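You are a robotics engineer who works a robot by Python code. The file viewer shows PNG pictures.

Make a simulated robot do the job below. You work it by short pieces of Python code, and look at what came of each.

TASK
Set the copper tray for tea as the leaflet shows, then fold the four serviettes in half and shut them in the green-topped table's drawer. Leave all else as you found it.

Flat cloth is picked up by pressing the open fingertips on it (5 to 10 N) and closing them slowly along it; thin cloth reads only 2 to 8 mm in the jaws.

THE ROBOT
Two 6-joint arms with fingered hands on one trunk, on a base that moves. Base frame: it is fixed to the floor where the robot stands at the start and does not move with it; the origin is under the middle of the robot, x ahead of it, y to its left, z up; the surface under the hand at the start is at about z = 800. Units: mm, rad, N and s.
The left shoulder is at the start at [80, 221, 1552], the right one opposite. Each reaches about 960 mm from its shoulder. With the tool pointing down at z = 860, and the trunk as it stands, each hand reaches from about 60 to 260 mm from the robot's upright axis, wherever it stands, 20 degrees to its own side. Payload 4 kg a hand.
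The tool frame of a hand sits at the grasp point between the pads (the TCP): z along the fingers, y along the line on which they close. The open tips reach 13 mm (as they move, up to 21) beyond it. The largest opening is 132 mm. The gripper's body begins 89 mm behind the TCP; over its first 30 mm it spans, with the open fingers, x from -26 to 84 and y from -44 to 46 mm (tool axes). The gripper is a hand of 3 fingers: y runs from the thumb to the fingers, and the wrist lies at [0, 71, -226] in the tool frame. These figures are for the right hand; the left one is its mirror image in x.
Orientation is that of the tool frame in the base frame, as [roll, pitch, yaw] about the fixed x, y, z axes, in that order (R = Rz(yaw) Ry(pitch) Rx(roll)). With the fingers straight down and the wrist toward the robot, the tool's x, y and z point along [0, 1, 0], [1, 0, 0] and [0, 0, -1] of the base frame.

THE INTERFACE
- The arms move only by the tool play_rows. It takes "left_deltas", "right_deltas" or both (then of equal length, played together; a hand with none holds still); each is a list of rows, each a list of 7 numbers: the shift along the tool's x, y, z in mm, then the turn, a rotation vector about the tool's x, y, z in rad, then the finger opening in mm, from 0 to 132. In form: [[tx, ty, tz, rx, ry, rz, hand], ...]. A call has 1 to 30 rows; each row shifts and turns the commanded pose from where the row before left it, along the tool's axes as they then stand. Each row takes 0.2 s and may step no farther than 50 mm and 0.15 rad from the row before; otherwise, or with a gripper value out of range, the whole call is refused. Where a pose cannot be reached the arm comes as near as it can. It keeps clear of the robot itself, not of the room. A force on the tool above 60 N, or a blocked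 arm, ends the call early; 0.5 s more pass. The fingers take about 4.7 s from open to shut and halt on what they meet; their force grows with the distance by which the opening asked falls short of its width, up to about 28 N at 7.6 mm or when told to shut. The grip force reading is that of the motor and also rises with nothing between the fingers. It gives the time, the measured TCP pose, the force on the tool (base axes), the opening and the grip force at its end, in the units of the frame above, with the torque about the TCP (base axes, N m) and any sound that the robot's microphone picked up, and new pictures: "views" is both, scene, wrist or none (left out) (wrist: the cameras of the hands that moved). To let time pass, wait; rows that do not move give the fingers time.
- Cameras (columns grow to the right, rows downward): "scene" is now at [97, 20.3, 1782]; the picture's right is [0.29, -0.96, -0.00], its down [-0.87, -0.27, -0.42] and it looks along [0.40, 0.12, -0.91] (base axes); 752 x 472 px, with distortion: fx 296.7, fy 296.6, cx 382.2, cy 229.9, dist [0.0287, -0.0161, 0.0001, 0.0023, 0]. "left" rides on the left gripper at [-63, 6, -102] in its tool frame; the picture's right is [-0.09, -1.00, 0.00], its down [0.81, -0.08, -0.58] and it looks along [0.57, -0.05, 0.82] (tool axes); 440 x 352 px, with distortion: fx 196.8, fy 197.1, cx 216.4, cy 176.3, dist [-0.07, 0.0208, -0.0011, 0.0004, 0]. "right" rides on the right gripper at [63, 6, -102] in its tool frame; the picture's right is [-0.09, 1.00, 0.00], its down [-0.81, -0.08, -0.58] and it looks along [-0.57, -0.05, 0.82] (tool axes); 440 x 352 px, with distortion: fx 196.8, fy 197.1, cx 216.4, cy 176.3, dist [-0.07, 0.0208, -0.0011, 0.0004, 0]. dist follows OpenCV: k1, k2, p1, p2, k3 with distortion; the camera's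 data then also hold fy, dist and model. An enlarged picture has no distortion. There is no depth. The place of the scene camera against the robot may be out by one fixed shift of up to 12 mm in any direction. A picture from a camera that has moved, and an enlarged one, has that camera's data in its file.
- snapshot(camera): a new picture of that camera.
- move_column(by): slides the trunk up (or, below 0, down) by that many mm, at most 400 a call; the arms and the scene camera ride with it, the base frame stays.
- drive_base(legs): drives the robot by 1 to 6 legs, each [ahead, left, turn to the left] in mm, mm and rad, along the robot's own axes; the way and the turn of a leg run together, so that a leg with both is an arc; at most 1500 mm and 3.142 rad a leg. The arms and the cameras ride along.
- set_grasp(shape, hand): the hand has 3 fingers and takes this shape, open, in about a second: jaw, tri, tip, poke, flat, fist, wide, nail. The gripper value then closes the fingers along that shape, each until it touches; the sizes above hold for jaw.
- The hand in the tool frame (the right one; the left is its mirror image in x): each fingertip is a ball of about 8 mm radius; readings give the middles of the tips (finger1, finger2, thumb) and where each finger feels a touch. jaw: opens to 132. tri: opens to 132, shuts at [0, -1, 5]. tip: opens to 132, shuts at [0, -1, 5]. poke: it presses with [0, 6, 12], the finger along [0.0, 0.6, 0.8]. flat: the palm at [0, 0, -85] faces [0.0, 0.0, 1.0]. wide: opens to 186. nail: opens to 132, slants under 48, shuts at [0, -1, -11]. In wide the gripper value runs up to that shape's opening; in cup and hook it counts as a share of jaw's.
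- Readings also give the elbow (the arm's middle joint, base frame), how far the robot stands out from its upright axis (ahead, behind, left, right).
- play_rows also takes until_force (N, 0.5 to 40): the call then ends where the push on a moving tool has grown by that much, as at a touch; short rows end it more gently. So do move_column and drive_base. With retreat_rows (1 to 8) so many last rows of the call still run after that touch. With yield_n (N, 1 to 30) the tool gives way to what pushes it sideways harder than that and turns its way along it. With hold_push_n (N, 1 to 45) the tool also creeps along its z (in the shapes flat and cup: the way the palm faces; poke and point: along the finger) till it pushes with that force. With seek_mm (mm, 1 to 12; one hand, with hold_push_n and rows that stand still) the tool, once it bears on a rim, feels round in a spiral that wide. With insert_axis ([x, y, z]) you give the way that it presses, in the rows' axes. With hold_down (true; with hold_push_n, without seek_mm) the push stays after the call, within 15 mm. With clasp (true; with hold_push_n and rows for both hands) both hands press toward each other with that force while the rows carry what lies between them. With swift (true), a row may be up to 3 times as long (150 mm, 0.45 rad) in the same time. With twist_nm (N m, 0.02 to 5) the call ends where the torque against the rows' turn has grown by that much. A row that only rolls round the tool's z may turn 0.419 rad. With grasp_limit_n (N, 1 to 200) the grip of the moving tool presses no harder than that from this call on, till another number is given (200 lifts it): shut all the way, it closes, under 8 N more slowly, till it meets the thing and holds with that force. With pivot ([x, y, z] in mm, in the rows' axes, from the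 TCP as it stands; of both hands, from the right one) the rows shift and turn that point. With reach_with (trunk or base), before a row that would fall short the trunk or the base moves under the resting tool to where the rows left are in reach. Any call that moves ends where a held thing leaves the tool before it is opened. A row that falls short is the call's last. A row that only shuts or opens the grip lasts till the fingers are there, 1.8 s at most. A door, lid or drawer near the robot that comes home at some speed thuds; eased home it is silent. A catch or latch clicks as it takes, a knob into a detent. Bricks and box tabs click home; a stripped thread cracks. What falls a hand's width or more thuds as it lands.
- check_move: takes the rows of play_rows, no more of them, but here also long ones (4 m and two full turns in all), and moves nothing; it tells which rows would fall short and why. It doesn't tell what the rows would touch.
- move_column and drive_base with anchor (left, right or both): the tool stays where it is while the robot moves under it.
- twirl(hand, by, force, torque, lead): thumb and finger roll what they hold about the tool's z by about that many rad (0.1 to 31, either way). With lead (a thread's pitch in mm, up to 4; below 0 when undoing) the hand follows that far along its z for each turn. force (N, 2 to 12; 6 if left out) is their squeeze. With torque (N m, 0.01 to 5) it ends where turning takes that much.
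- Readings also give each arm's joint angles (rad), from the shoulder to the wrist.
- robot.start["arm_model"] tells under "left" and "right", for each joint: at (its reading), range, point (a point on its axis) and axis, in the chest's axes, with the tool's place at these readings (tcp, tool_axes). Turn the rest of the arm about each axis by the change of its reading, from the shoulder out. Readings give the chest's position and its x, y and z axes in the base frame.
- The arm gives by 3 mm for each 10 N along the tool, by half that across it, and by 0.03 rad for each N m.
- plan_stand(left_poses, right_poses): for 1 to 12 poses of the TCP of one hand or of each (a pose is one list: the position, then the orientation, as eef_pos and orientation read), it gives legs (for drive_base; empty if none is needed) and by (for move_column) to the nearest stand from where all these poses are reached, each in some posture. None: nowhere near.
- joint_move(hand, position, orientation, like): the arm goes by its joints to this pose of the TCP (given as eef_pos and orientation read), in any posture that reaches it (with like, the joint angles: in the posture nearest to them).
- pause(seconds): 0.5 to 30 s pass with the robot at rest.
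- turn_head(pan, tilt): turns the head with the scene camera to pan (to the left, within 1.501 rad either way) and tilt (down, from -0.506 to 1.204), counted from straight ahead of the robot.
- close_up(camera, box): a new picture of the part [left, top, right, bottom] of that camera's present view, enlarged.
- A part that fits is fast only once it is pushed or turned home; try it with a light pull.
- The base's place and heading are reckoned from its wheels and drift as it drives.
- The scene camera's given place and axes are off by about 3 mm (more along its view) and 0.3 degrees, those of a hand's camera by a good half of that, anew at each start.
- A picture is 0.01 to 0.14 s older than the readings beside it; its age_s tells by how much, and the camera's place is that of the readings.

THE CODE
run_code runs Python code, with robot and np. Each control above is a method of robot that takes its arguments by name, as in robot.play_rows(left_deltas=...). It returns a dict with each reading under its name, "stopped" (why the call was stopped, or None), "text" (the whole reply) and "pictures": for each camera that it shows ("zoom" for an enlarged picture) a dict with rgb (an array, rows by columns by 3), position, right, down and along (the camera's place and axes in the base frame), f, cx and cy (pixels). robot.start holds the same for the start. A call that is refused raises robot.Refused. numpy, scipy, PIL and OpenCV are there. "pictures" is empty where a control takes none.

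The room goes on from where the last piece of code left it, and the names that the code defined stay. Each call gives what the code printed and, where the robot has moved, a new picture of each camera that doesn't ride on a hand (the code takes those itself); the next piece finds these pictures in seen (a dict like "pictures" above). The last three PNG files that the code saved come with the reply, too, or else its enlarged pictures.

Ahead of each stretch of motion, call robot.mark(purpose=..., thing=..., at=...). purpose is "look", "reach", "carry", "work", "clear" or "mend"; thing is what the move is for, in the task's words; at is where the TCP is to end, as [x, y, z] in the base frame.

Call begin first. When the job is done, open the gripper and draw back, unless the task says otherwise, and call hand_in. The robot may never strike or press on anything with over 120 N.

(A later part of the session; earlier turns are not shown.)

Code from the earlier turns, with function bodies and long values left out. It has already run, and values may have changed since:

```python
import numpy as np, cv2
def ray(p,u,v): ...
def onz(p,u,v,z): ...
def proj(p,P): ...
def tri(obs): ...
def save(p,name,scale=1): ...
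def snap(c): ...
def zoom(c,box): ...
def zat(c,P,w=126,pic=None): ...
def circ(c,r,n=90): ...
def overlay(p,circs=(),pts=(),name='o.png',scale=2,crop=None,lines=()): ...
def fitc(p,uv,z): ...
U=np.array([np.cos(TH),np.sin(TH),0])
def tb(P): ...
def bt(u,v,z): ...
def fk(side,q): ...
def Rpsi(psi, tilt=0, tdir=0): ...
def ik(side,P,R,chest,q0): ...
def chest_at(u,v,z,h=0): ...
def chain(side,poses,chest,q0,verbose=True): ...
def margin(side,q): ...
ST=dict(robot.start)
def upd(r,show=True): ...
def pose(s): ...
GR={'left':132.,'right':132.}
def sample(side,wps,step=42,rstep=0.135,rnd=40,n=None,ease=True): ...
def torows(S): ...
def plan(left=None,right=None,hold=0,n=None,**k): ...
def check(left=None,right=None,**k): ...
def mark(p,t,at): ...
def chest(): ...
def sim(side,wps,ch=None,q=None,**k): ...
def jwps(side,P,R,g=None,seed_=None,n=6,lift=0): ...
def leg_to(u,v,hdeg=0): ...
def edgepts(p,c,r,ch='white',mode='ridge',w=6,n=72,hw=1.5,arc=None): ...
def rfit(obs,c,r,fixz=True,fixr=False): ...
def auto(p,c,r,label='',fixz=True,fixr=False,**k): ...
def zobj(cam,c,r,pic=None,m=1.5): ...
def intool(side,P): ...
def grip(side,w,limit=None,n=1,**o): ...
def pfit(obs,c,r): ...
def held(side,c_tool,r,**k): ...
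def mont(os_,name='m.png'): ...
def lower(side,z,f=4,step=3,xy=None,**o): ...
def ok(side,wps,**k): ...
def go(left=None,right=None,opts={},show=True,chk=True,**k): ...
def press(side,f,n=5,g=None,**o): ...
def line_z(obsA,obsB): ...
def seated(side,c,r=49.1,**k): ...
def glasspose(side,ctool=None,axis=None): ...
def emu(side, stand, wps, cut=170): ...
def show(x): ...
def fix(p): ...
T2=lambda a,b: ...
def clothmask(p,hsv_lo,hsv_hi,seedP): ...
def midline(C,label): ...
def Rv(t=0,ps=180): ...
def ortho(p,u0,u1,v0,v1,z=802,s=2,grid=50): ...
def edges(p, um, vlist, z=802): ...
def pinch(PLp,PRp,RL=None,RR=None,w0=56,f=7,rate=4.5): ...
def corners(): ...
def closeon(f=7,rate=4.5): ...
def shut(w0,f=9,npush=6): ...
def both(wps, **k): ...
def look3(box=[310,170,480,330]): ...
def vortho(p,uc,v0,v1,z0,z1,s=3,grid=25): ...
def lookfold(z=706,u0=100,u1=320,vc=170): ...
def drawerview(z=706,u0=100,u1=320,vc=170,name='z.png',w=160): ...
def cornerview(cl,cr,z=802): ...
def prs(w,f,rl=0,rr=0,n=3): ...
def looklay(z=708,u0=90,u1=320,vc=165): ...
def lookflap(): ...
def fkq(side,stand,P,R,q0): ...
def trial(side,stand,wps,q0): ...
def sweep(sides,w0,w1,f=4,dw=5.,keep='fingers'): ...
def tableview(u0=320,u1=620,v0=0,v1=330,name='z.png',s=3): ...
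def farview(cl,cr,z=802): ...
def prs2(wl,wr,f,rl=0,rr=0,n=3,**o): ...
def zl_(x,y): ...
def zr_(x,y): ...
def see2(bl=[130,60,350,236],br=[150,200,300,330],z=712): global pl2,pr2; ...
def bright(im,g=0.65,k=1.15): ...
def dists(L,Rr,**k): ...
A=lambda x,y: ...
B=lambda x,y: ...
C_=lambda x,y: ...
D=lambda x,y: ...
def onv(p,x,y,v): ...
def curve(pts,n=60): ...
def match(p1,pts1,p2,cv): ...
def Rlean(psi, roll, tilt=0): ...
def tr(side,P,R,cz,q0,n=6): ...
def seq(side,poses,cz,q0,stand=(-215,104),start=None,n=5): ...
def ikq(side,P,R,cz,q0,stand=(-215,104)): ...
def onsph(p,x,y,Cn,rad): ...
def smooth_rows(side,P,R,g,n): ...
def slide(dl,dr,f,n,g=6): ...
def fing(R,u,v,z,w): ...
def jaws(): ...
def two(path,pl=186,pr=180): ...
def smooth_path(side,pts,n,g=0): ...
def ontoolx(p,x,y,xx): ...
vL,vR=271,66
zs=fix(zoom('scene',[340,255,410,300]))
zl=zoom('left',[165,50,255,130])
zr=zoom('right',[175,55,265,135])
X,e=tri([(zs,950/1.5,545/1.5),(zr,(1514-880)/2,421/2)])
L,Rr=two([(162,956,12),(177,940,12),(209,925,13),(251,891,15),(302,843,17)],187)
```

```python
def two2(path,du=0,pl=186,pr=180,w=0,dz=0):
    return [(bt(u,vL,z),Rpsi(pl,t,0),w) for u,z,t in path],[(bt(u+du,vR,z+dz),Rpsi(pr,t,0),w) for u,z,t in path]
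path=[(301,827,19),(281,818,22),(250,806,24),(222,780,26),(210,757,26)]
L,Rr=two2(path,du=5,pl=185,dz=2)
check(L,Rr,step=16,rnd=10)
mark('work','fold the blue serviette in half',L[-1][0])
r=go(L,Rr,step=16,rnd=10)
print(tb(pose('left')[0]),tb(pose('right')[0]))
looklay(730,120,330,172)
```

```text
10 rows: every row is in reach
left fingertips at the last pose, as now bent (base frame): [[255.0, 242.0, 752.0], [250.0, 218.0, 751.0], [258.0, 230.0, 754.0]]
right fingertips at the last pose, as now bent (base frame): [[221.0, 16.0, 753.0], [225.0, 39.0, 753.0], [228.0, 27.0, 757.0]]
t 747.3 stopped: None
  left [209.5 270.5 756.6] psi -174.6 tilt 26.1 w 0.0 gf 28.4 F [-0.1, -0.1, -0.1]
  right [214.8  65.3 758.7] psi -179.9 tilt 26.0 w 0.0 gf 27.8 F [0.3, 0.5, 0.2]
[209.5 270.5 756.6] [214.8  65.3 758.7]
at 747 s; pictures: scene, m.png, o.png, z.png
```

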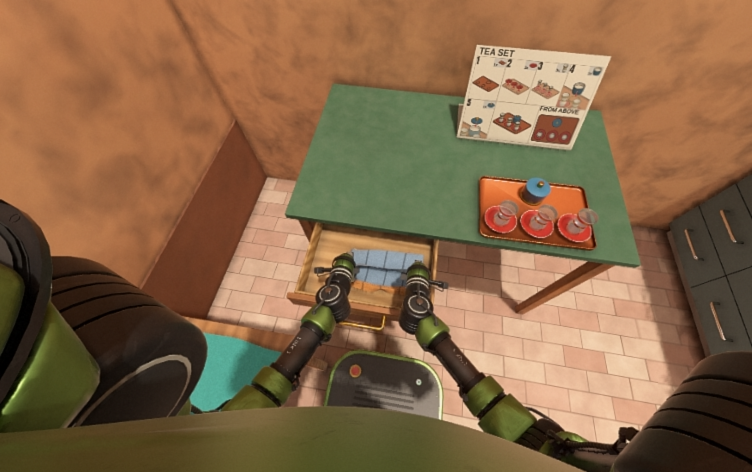

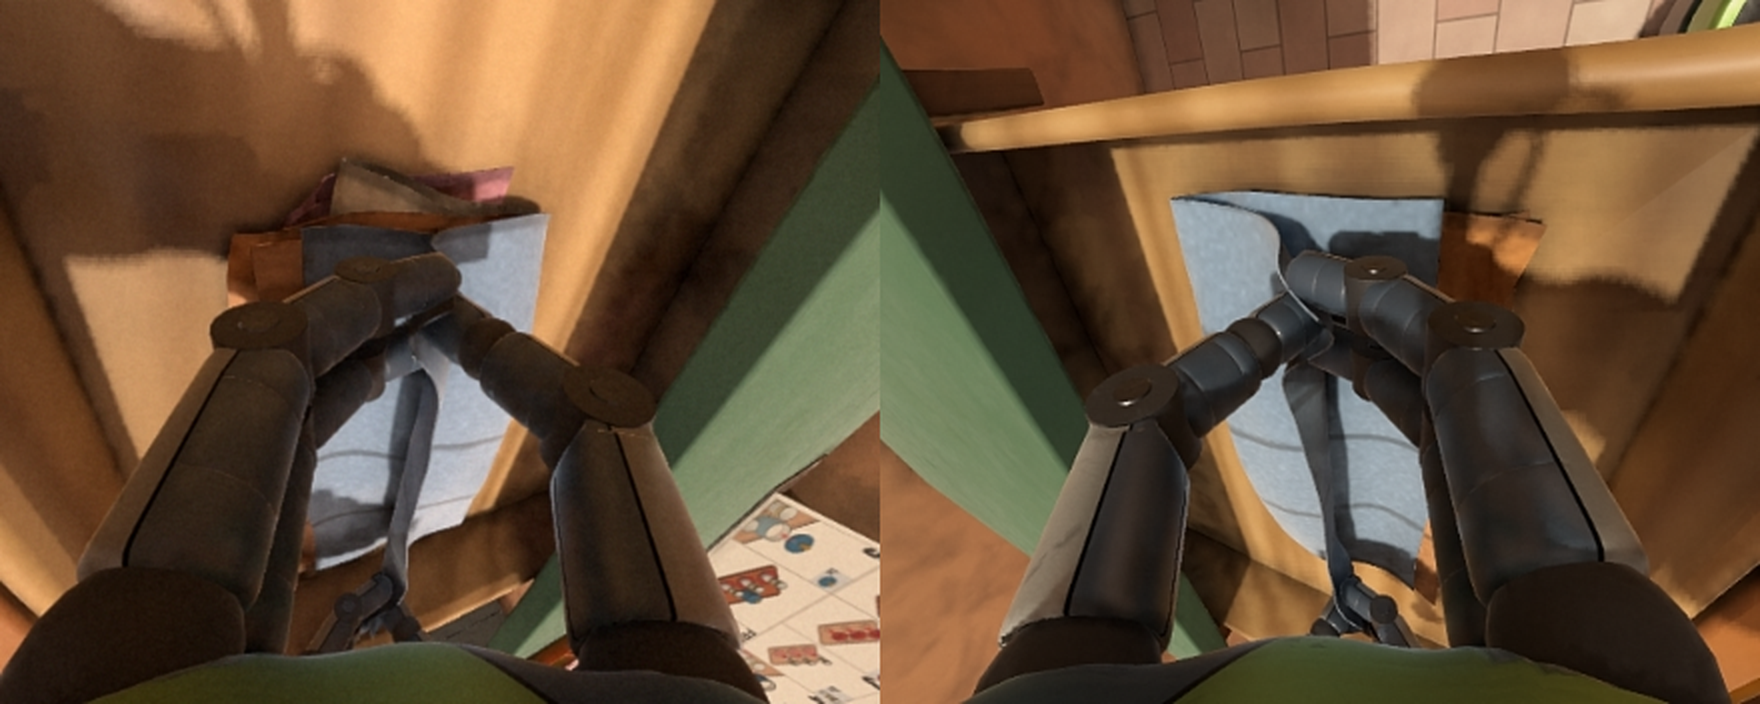

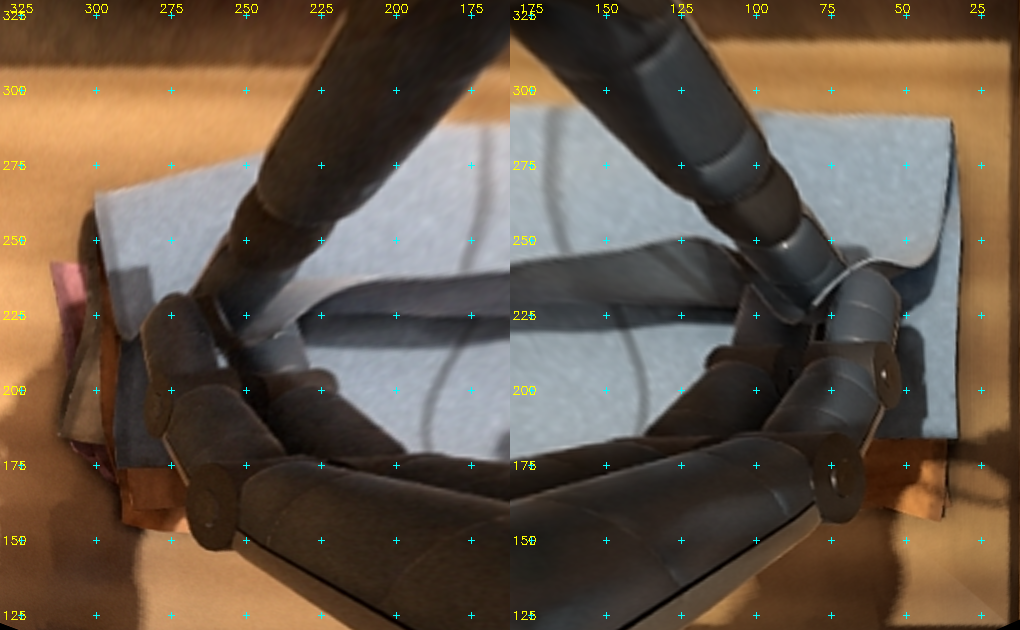

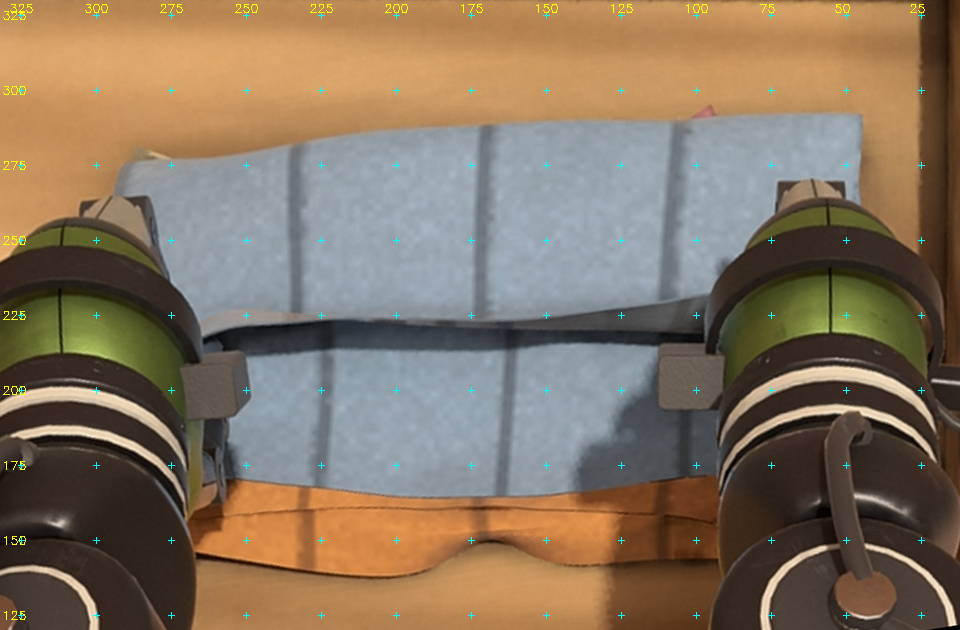

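```python
L=[(bt(198,vL-1,747),Rpsi(185,26,0),0)];Rr=[(bt(206,vR-1,750),Rpsi(180,26,0),0)]
mark('work','fold the blue serviette in half',L[-1][0])
r=go(L,Rr,step=10)
pl=snap('left');pr=snap('right')
save(np.hstack([pl['rgb'],pr['rgb']]),'m.png',2)
looklay(730,120,330,172)
```

```text
t 748.3 stopped: None
  left [198.8 269.7 747.8] psi -174.5 tilt 26.1 w 0.0 gf 27.8 F [-0.2, -0.1, 0.3]
  right [206.1  65.3 749.8] psi -180.0 tilt 26.4 w 0.0 gf 28.4 F [0.4, -0.3, -0.2]
at 749 s; pictures: scene, m.png, o.png, z.png
```

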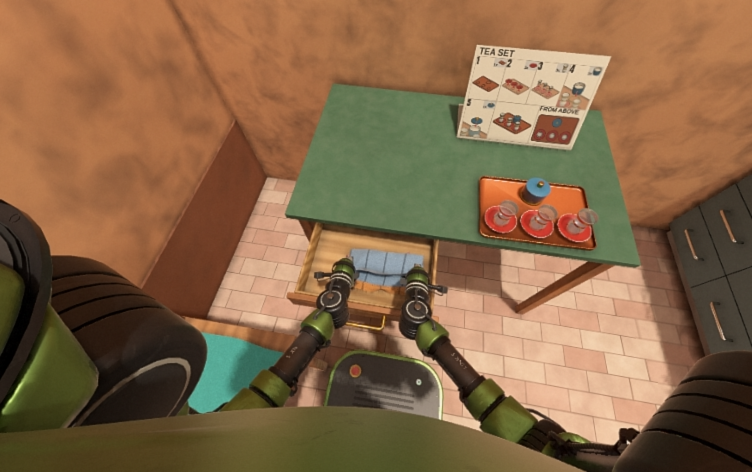

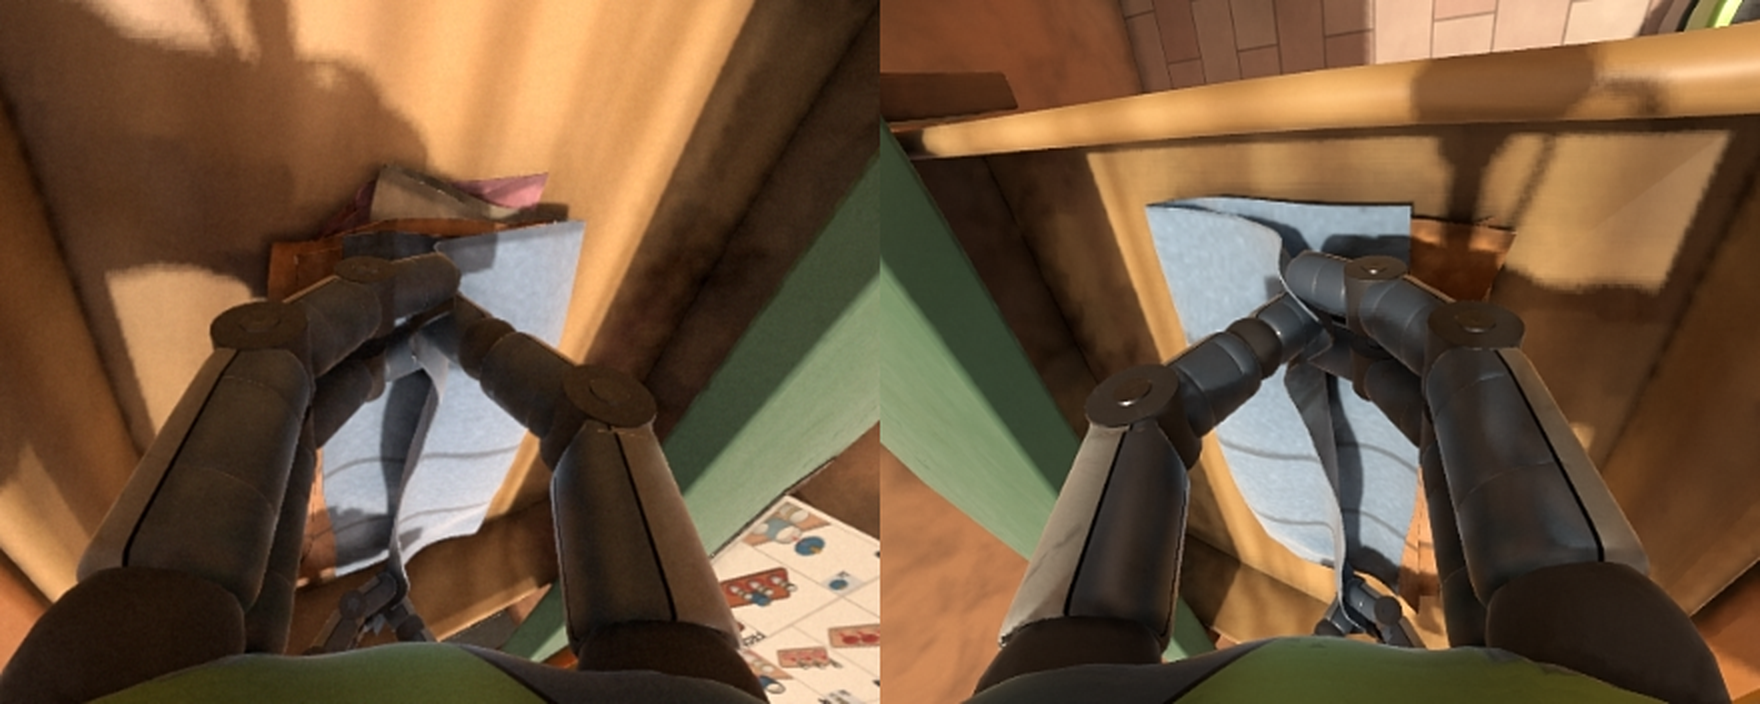

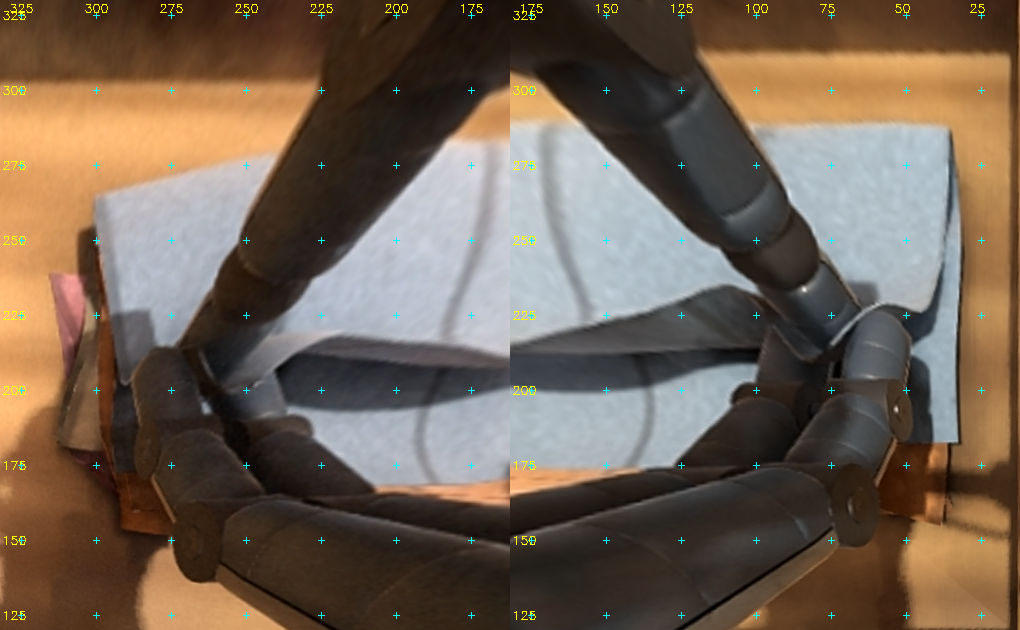

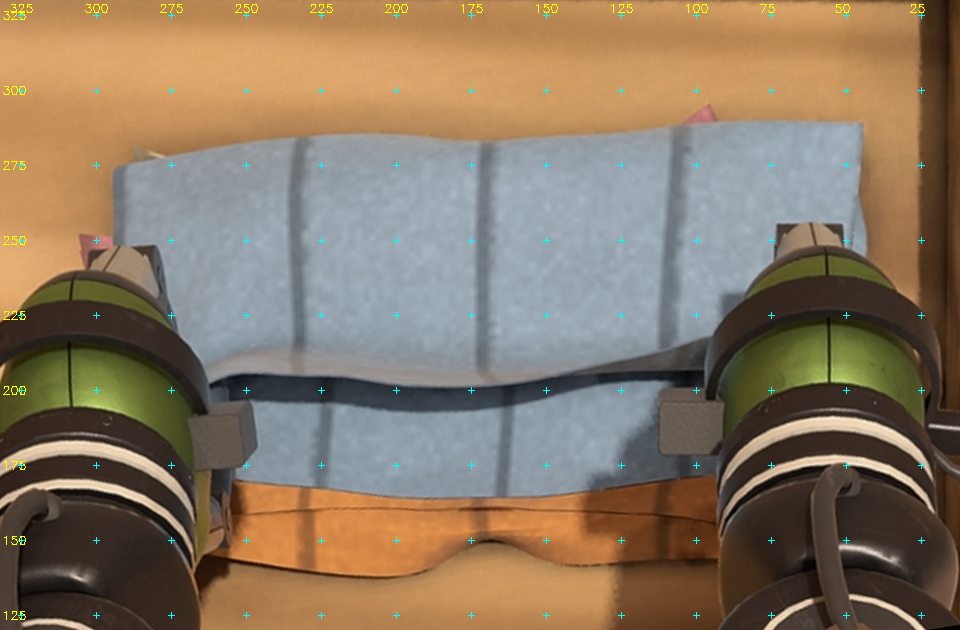

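```python
L=[(bt(195,vL-1,747),Rpsi(185,26,0),0)];Rr=[(bt(199,vR-1,749),Rpsi(180,26,0),0)]
r=go(L,Rr,step=10)
mark('clear','blue serviette',bt(180,vL,822))
r=robot.play_rows(left_deltas=[[0,0,0,0,0,0,22]],right_deltas=[[0,0,0,0,0,0,22]]);GR['left']=GR['right']=22;upd(r)
L=[(bt(183,vL-1,769),Rpsi(185,25,0),24),(bt(180,vL-1,822),Rpsi(185,22,0),24)]
Rr=[(bt(187,vR-1,771),Rpsi(180,25,0),24),(bt(182,vR-1,822),Rpsi(180,22,0),24)]
r=go(L,Rr,step=16,rnd=10)
looklay(730,120,330,172)
```

```text
t 749.3 stopped: None
  left [194.5 270.4 746.2] psi -174.0 tilt 26.1 w 0.0 gf 28.3 F [0.3, 0.8, 0.7]
  right [199.4  64.4 749.3] psi 179.9 tilt 25.8 w 0.0 gf 28.3 F [1.0, 0.3, -0.2]
t 750.5 stopped: None
  left [194.7 270.3 746.1] psi -174.0 tilt 26.1 w 22.4 gf 0.0 F [0.4, 1.1, 0.2]
  right [199.5  64.5 749.2] psi 179.9 tilt 25.8 w 23.5 gf 0.1 F [0.9, 0.0, -0.1]
t 752.3 stopped: None
  left [180.2 269.4 822.2] psi -174.7 tilt 21.8 w 23.5 gf 0.1 F [-0.2, 0.5, -0.3]
  right [181.   64.9 821.8] psi -179.8 tilt 22.0 w 23.8 gf 0.1 F [-0.2, 0.2, -0.2]
at 752 s; pictures: scene, m.png, o.png, z.png
```

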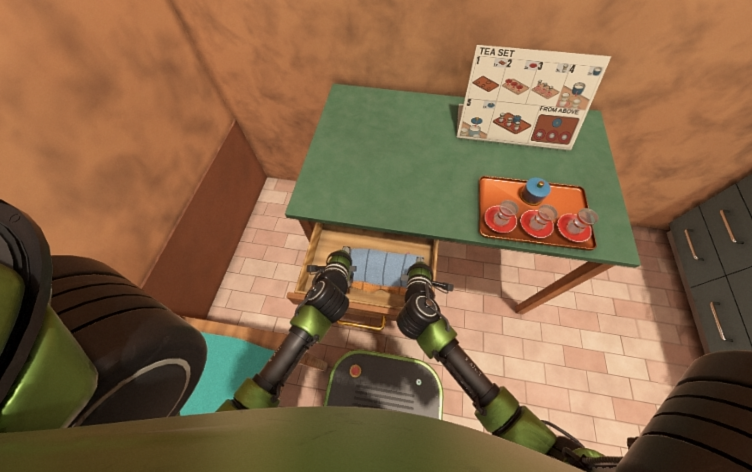

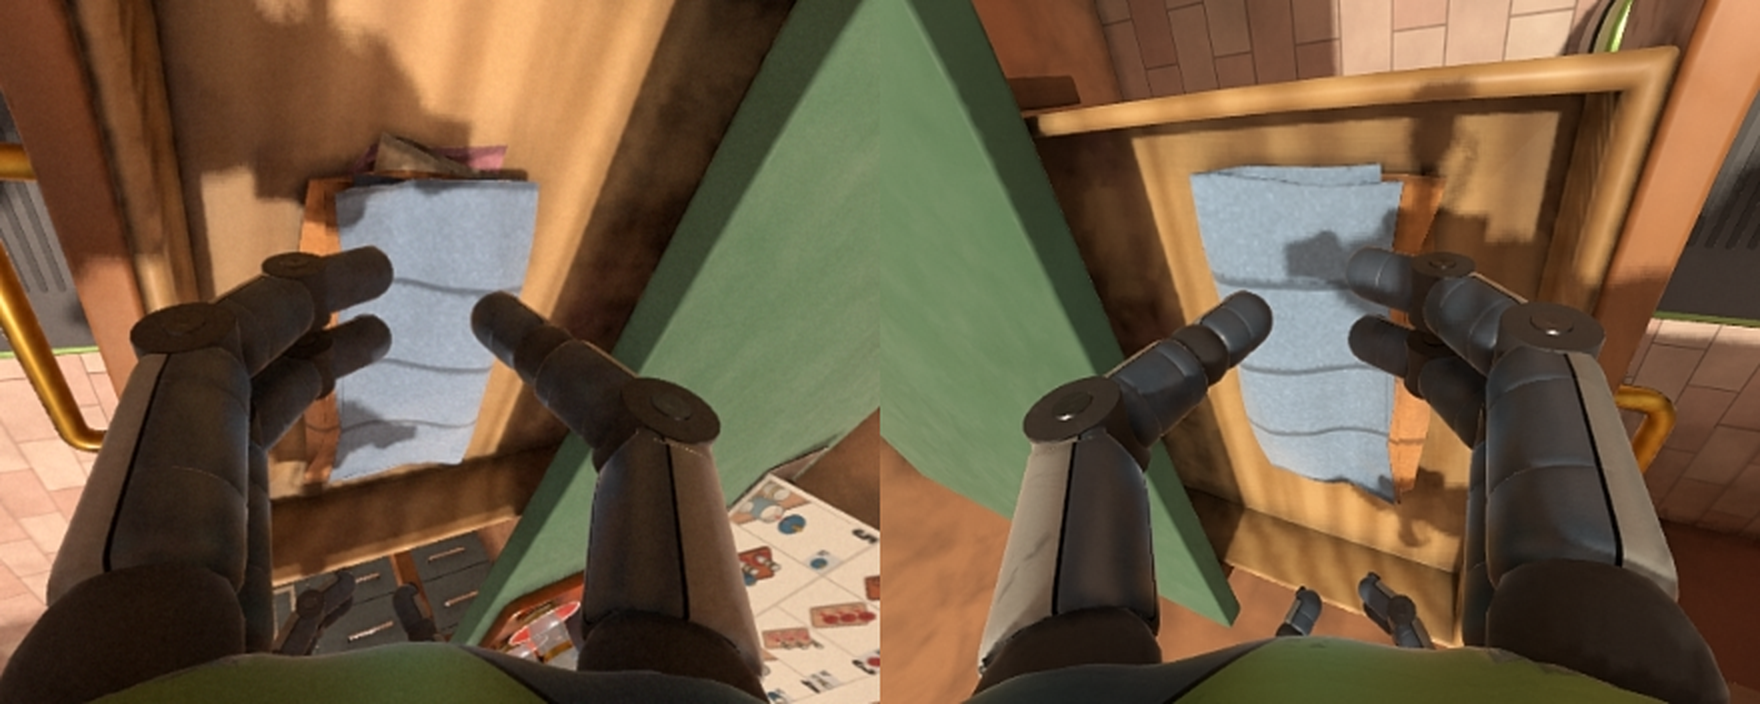

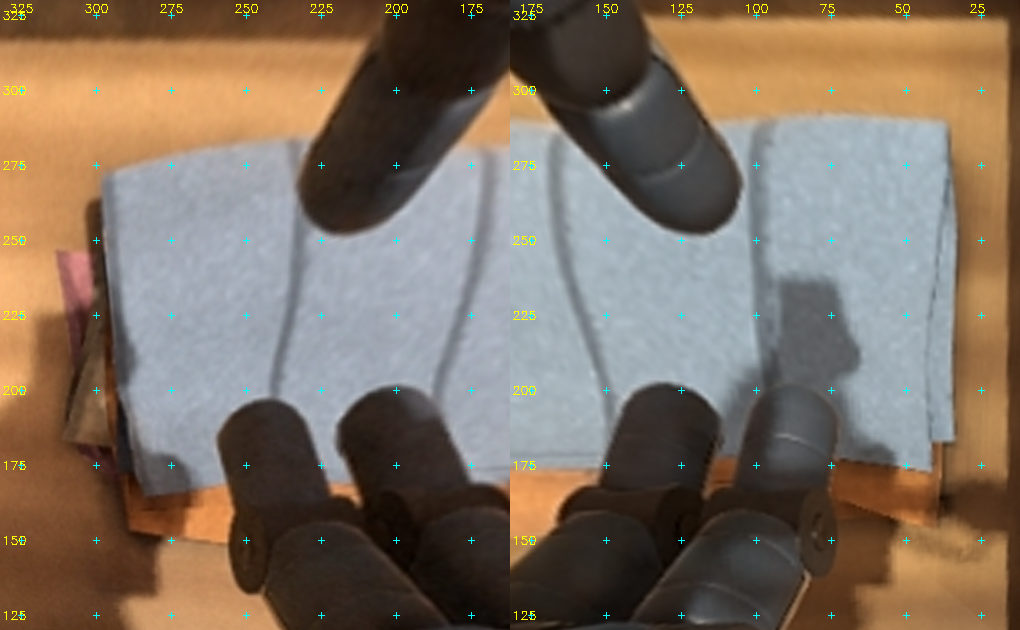

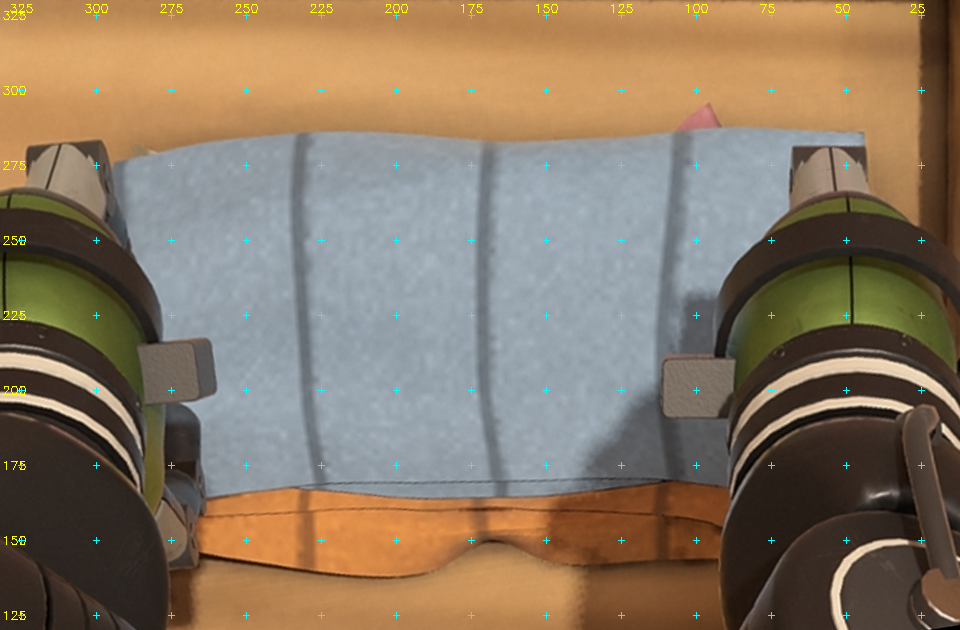

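```python
zl=zoom('left',[130,50,290,260]);zr=zoom('right',[135,60,295,270])
print(zl['rgb'].shape,zr['rgb'].shape)
save(zl['rgb'],'a.png',1);save(zr['rgb'],'b.png',1)
```

```text
(351, 440, 3) (351, 440, 3)
at 752 s; pictures: a.png, b.png
```

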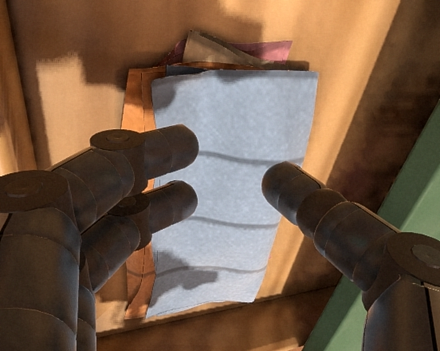

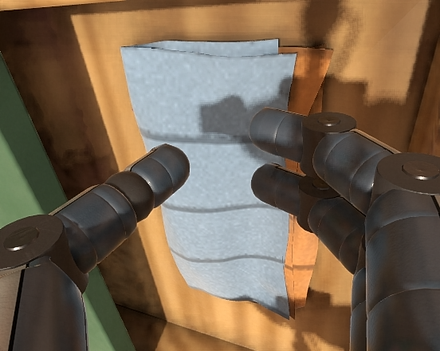

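```python
print(ST['text'])
drawerview(734.6,-40,160,212,'z.png',w=230)
pl=snap('left');pr=snap('right')
save(np.hstack([ortho(pl,-20,140,130,330,734.6,s=3,grid=25)[0],ortho(pr,-20,140,60,260,734.6,s=3,grid=25)[0]]),'o.png')
```

```text
t: 752.3
left_eef_pos: [223.8, 234.4, 822.2]
left_orientation: [-2.763, -0.037, -1.666]
left_force: [-0.2, 0.5, -0.3]
left_wrist_torque: [-0.08, -0.07, -0.03]
left_width: 23.5
left_grip_force: 0.1
left_shape: jaw
left_fingertips: [[-11.9, 19.7, 5.4], [12.0, 20.3, 5.3], [-0.5, -21.1, 3.8]]
left_joint angles: [-0.37, -0.529, 0.0, 1.984, -0.766, -0.553, -2.203]
left_elbow: [-212.0, 428.0, 1083.0]
right_eef_pos: [189.5, 32.8, 821.8]
right_orientation: [-2.758, -0.005, -1.742]
right_force: [-0.2, 0.2, -0.2]
right_wrist_torque: [-0.07, -0.02, -0.03]
right_width: 23.8
right_grip_force: 0.1
right_shape: jaw
right_fingertips: [[12.3, 19.5, 5.2], [-12.5, 19.6, 5.3], [0.0, -21.3, 4.7]]
right_joint angles: [-0.82, -0.358, 0.0, 1.874, -0.979, -0.897, -1.929]
right_elbow: [-229.0, -146.0, 1061.0]
left joints allow a turn about the tool's z of: [0.175, -2.443]
right joints allow a turn about the tool's z of: [1.92, -0.524]
trunk travel left (down, up): [-678.0, 162.0]
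robot x, y, heading: [-195.5, 144.5, -0.169]
stands out: [440.0, 290.0, 340.0, 360.0]
chest position: [-193.5, 143.0, 1425.4]
chest axes: [[0.9858, -0.1682, -0.0006], [0.1682, 0.9858, -0.0002], [0.0006, 0.0001, 1.0]]
head pan, tilt: [0.15, 1.08]
at 752 s; pictures: z.png, o.png
```

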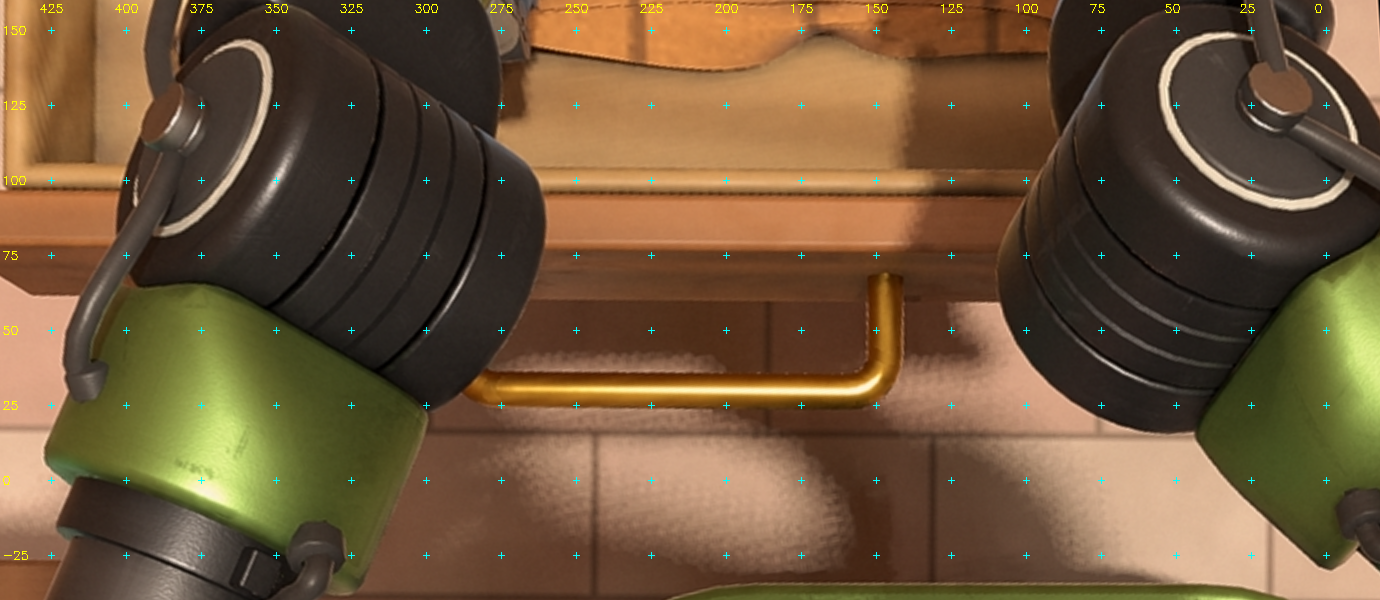

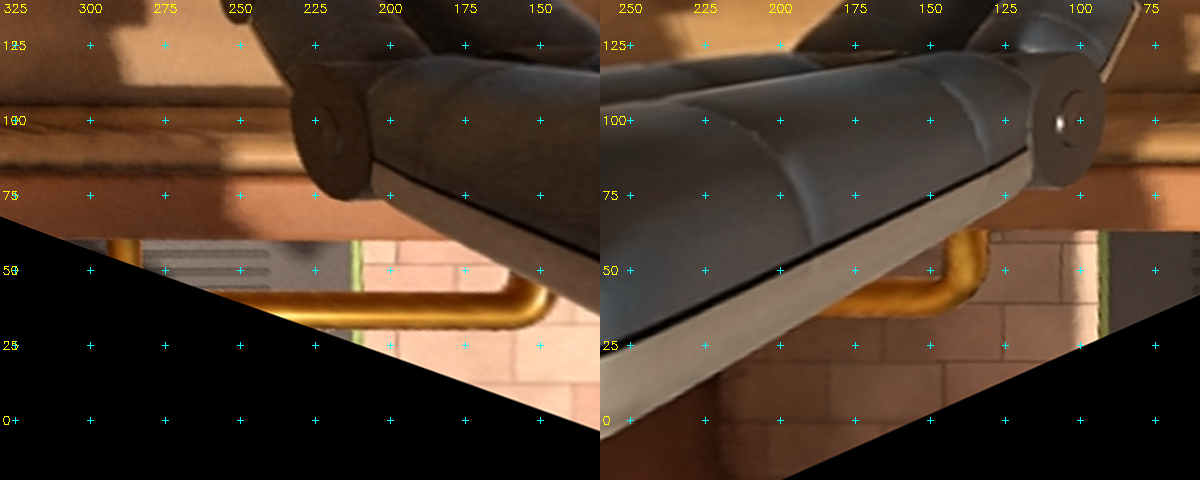

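```python
cz=1425.4
for side,v,psi in (('right',200,180),('left',225,186),('left',225,180)):
    print(side,v,psi)
    ps=[(bt(70,v if side=='left' else 130,825),Rpsi(psi,22,0)),(bt(5,v,800),Rpsi(psi,22,0)),(bt(34,v,731),Rpsi(psi,25,0)),(bt(170,v,731),Rpsi(psi,38,0)),(bt(304,v,732),Rpsi(psi,50,0))]
    seq(side,ps,cz,ST[side+'_joint angles'],stand=(-217,108))
# handle triangulation
ps_=fix(snap('scene'))
def vray(p,u,v,z): 
    o=np.array(p['position']);d=bt(u,v,z)-o;return o,d/np.linalg.norm(d)
for p,u in ((ps_,30.5),(pl,36.7),(pr,41)):
    o=tb(np.array(p['position']));print(o,[round(u+(u-o[0])*(734.6-z)/(o[2]-734.6),1) for z in (735,730,725)])
```

```text
right 200 180
   right [ 70. 130. 825.] e0/0 m0.54/0.54 [-1.33 -0.34  1.87 -1.08 -1.34 -1.65] elbow [-161. -200. 1059.]
   right [  5. 200. 800.] e0/0 m0.28/0.28 [-1.59 -0.16  1.65 -1.08 -1.55 -1.49] elbow [-139. -138. 1049.]
   right [ 34. 200. 731.] e0/0 m0.34/0.29 [-1.53 -0.1   1.35 -1.16 -1.4  -1.3 ] elbow [-140. -113. 1049.]
   right [170. 200. 731.] e0/0 m0.42/0.40 [-1.22  0.02  1.09 -1.53 -1.17 -1.16] elbow [-124.  -72. 1051.]
   right [304. 200. 732.] e0/0 m0.10/0.10 [-0.95  0.36  0.44 -2.03 -1.14 -0.7 ] elbow [ -43.   22. 1088.]
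left 225 186
   left [ 70. 225. 825.] e0/0 m0.48/0.48 [-1.07 -0.67  2.05 -1.11 -1.11 -1.56] elbow [-237.  507. 1108.]
   left [  5. 225. 800.] e0/0 m0.25/0.25 [-1.62 -0.69  1.98 -1.06 -1.55 -1.23] elbow [-130.  536. 1112.]
   left [ 34. 225. 731.] e0/0 m0.42/0.28 [-1.44 -0.59  1.7  -1.19 -1.33 -1.11] elbow [-162.  504. 1093.]
   left [170. 225. 731.] e0/0 m0.61/0.58 [-0.77 -0.42  1.47 -1.76 -0.83 -0.99] elbow [-225.  410. 1068.]
   left [304. 225. 732.] e0/0 m0.42/0.42 [-0.46 -0.12  1.09 -2.35 -0.78 -0.55] elbow [-147.  332. 1049.]
left 225 180
   left [ 70. 225. 825.] e0/0 m0.46/0.46 [-1.05 -0.69  2.06 -1.11 -1.02 -1.64] elbow [-244.  509. 1112.]
   left [  5. 225. 800.] e0/0 m0.24/0.24 [-1.62 -0.7   1.99 -1.08 -1.48 -1.29] elbow [-128.  542. 1116.]
   left [ 34. 225. 731.] e0/0 m0.43/0.28 [-1.44 -0.61  1.7  -1.23 -1.26 -1.18] elbow [-164.  509. 1096.]
   left [170. 225. 731.] e0/0 m0.61/0.57 [-0.73 -0.43  1.48 -1.84 -0.75 -1.02] elbow [-231.  410. 1069.]
   left [304. 225. 732.] e0/0 m0.40/0.40 [-0.43 -0.13  1.09 -2.46 -0.73 -0.54] elbow [-150.  333. 1049.]
[-125.7  122.7 1659.5] [np.float64(30.4), np.float64(31.3), np.float64(32.1)]
[130.2 333.4 912.9] [np.float64(36.9), np.float64(34.3), np.float64(31.7)]
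[136.9   2.  916. ] [np.float64(41.2), np.float64(38.6), np.float64(35.9)]
at 752 s; pictures: none, as the robot has not moved
```

```python
L=[(bt(45,228,818),Rpsi(181,27,0),30),(bt(14,220,764),Rpsi(180,30,0),30)]
check(L+[(bt(33,220,728),Rpsi(180,30,0),30),(bt(170,220,730),Rpsi(180,40,0),0),(bt(304,220,733),Rpsi(180,52,0),0)],None,step=35,rnd=25)
mark('reach','drawer handle',bt(33,220,728))
r=go(L,None,step=26,rnd=30)
pl2=snap('left');save(pl2,'m.png',2)
save(ortho(pl2,-20,120,130,310,728,s=4,grid=10)[0],'o.png')
o=tb(np.array(pl2['position']));print(o)
```

```text
16 rows: every row is in reach
left fingertips at the last pose, as now bent (base frame): [[331.0, 179.0, 714.0], [327.0, 155.0, 714.0], [353.0, 163.0, 747.0]]
t 754.7 stopped: None
  left [ 14.2 220.6 763.9] psi 180.0 tilt 30.1 w 28.6 gf 0.0 F [-0.2, 1.0, -0.1]
  right [181.6  65.4 822.4] psi -179.9 tilt 22.0 w 23.8 gf 0.1 F [-0.2, -0.1, -0.3]
[-43.7 284.6 849.6]
at 755 s; pictures: scene, m.png, o.png
```

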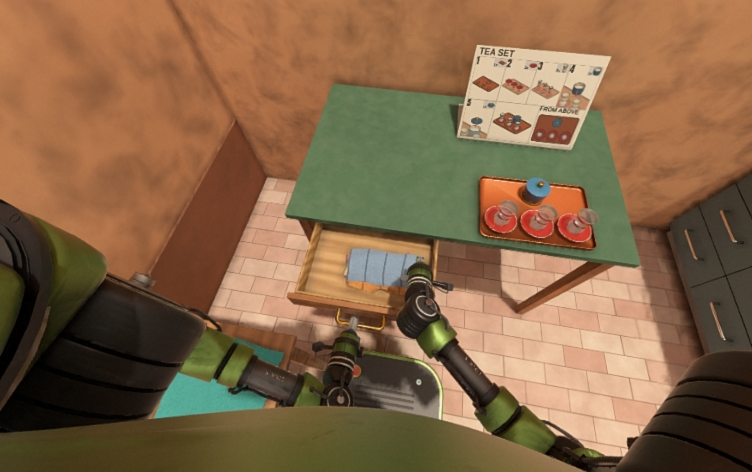

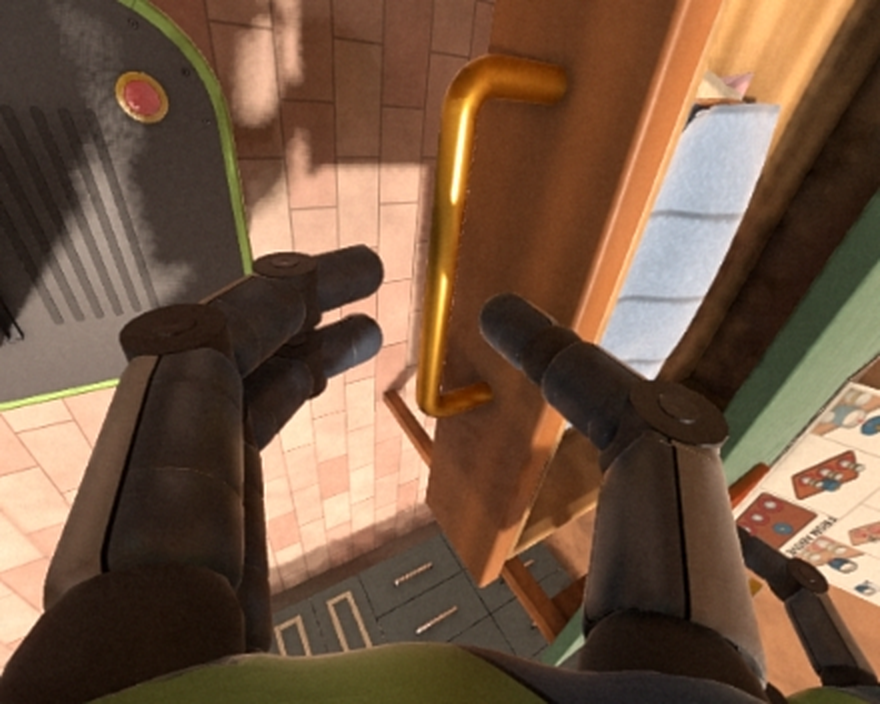

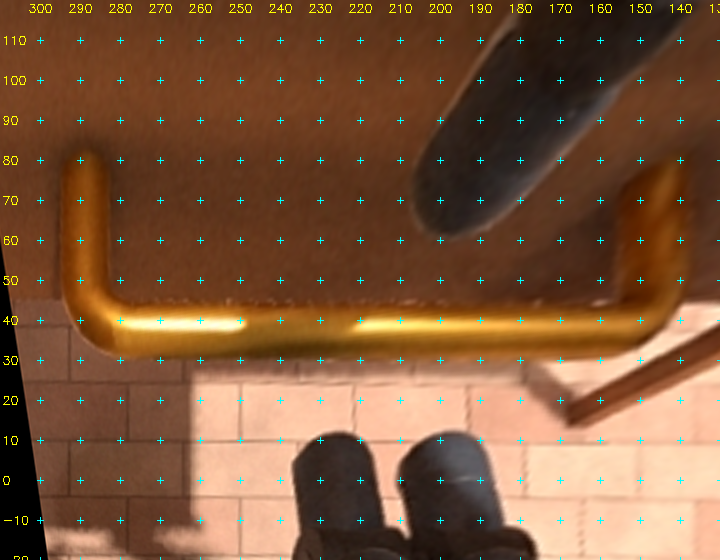

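```python
Rg=Rpsi(180,40,0)
L=[(bt(35.5,219,732),Rg,28)]
r=check(L+[(bt(170,218,732),Rg,0),(bt(306,216,733),Rpsi(180,44,0),0)],None,step=35)
seq('left',[(bt(35.5,219,732),Rg),(bt(170,218,732),Rg),(bt(306,216,733),Rpsi(180,44,0))],cz,ST['left_joint angles'],stand=(-217,108))
if 'every row' in r['text']:
    mark('reach','drawer handle',L[0][0])
    r=go(L,None,step=12)
    r=grip('left',0,20)
    pl2=snap('left');save(pl2,'m.png',2)
```

```text
11 rows: every row is in reach
left fingertips at the last pose, as now bent (base frame): [[328.0, 174.0, 712.0], [324.0, 151.0, 712.0], [358.0, 157.0, 746.0]]
   left [ 36. 219. 732.] e0/0 m0.08/0.08 [-1.79 -0.51  1.5  -1.3  -1.65 -0.95] elbow [-107.  476. 1081.]
   left [170. 218. 732.] e0/0 m0.60/0.32 [-0.79 -0.42  1.45 -1.86 -0.81 -0.99] elbow [-223.  412. 1068.]
   left [306. 216. 733.] e0/0 m0.47/0.47 [-0.44 -0.14  1.19 -2.27 -0.59 -0.73] elbow [-153.  334. 1049.]
t 756.2 stopped: None
  left [ 35.7 219.1 731.6] psi -180.0 tilt 39.8 w 26.9 gf 0.1 F [-0.8, 0.4, 0.0]
  right [181.6  65.3 822.3] psi -179.9 tilt 22.0 w 23.8 gf 0.0 F [-0.3, -0.1, -0.3]
t 757.8 stopped: None
  left [ 36.6 219.1 731. ] psi 179.9 tilt 39.8 w 7.1 gf 19.8 F [2.3, -0.3, 0.1]
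  right [182.   65.3 822.2] psi -179.9 tilt 22.0 w 23.8 gf 0.2 F [-0.1, -0.3, -0.1]
  | left_touch: [[-12.3, 4.2, 4.2], [10.8, 3.6, 3.9], [0.0, -6.2, 3.3]]
[[-12.0, 10.2, 5.0], [11.7, 10.6, 4.9], [0.1, -13.4, 4.2]]
at 758 s; pictures: scene, m.png
```

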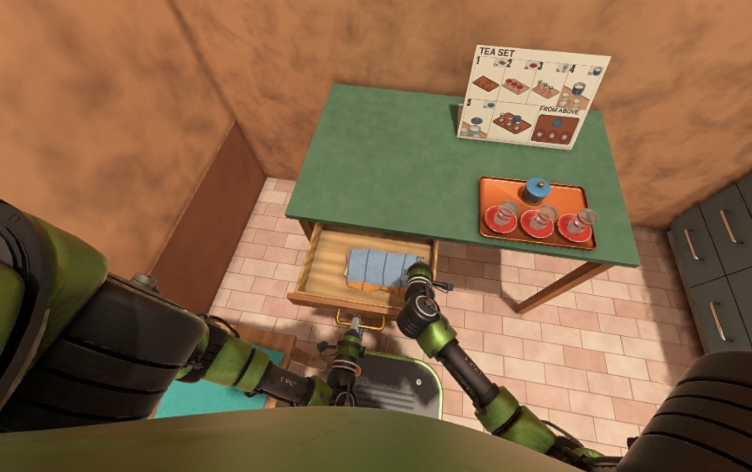

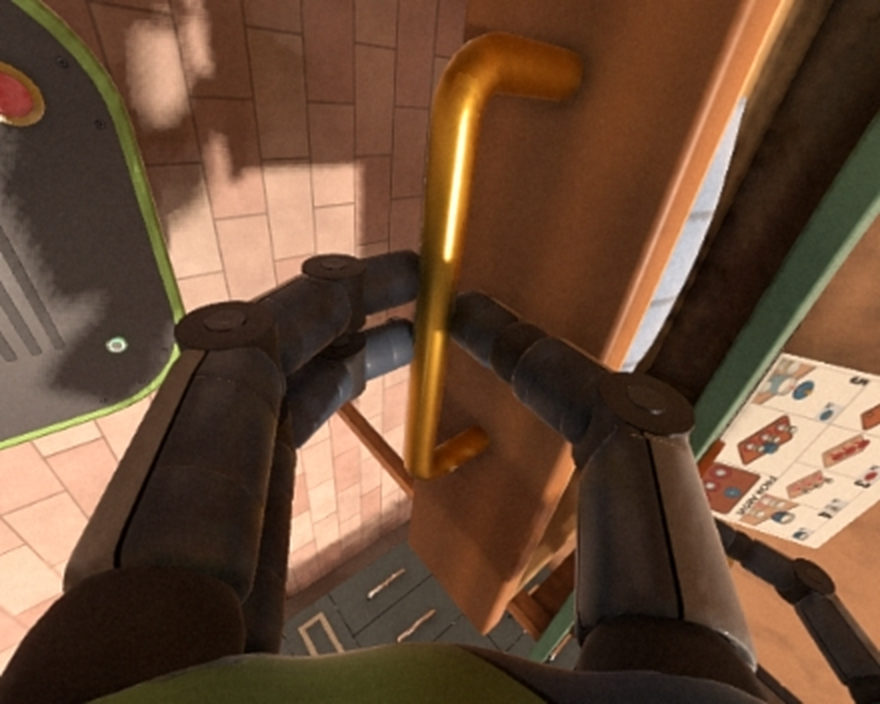

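```python
P,R=pose('left');d=R.T@U
steps=[5,10,16,20,22,22,22,22,22,20,18,15,12,9,6]
print(sum(steps))
mark('work','shut the drawer',bt(303,219,731))
r=robot.play_rows(left_deltas=[[*(d*s),0,0,0,0] for s in steps],yield_n=6);upd(r)
if not r['stopped'] and np.linalg.norm(r['left_force'])<14:
    P,R=pose('left');d=R.T@U
    r=robot.play_rows(left_deltas=[[*(d*s),0,0,0,0] for s in [4,4,4,3,3,3,3,2,2,2,2,2,2,2,2]],until_force=9);upd(r)
pl2=snap('left');save(pl2,'m.png',2)
drawerview(760,230,420,212,'z.png',w=260)
```

```text
241
t 759.4 stopped: stopped in row 6 (left hand): the held thing left the tool; the commanded pose is now the measured one
  left [ 79.4 219.2 725.6] psi 179.9 tilt 40.2 w 0.3 gf 19.9 F [2.1, 1.0, -4.4]
  right [182.6  65.6 821.9] psi -179.9 tilt 21.9 w 23.8 gf 0.1 F [0.1, 0.0, 0.2]
  | left_touch: [[-9.0, 9.3, -4.4], [8.6, 8.5, -4.9], -]
at 760 s; pictures: scene, m.png, z.png
```

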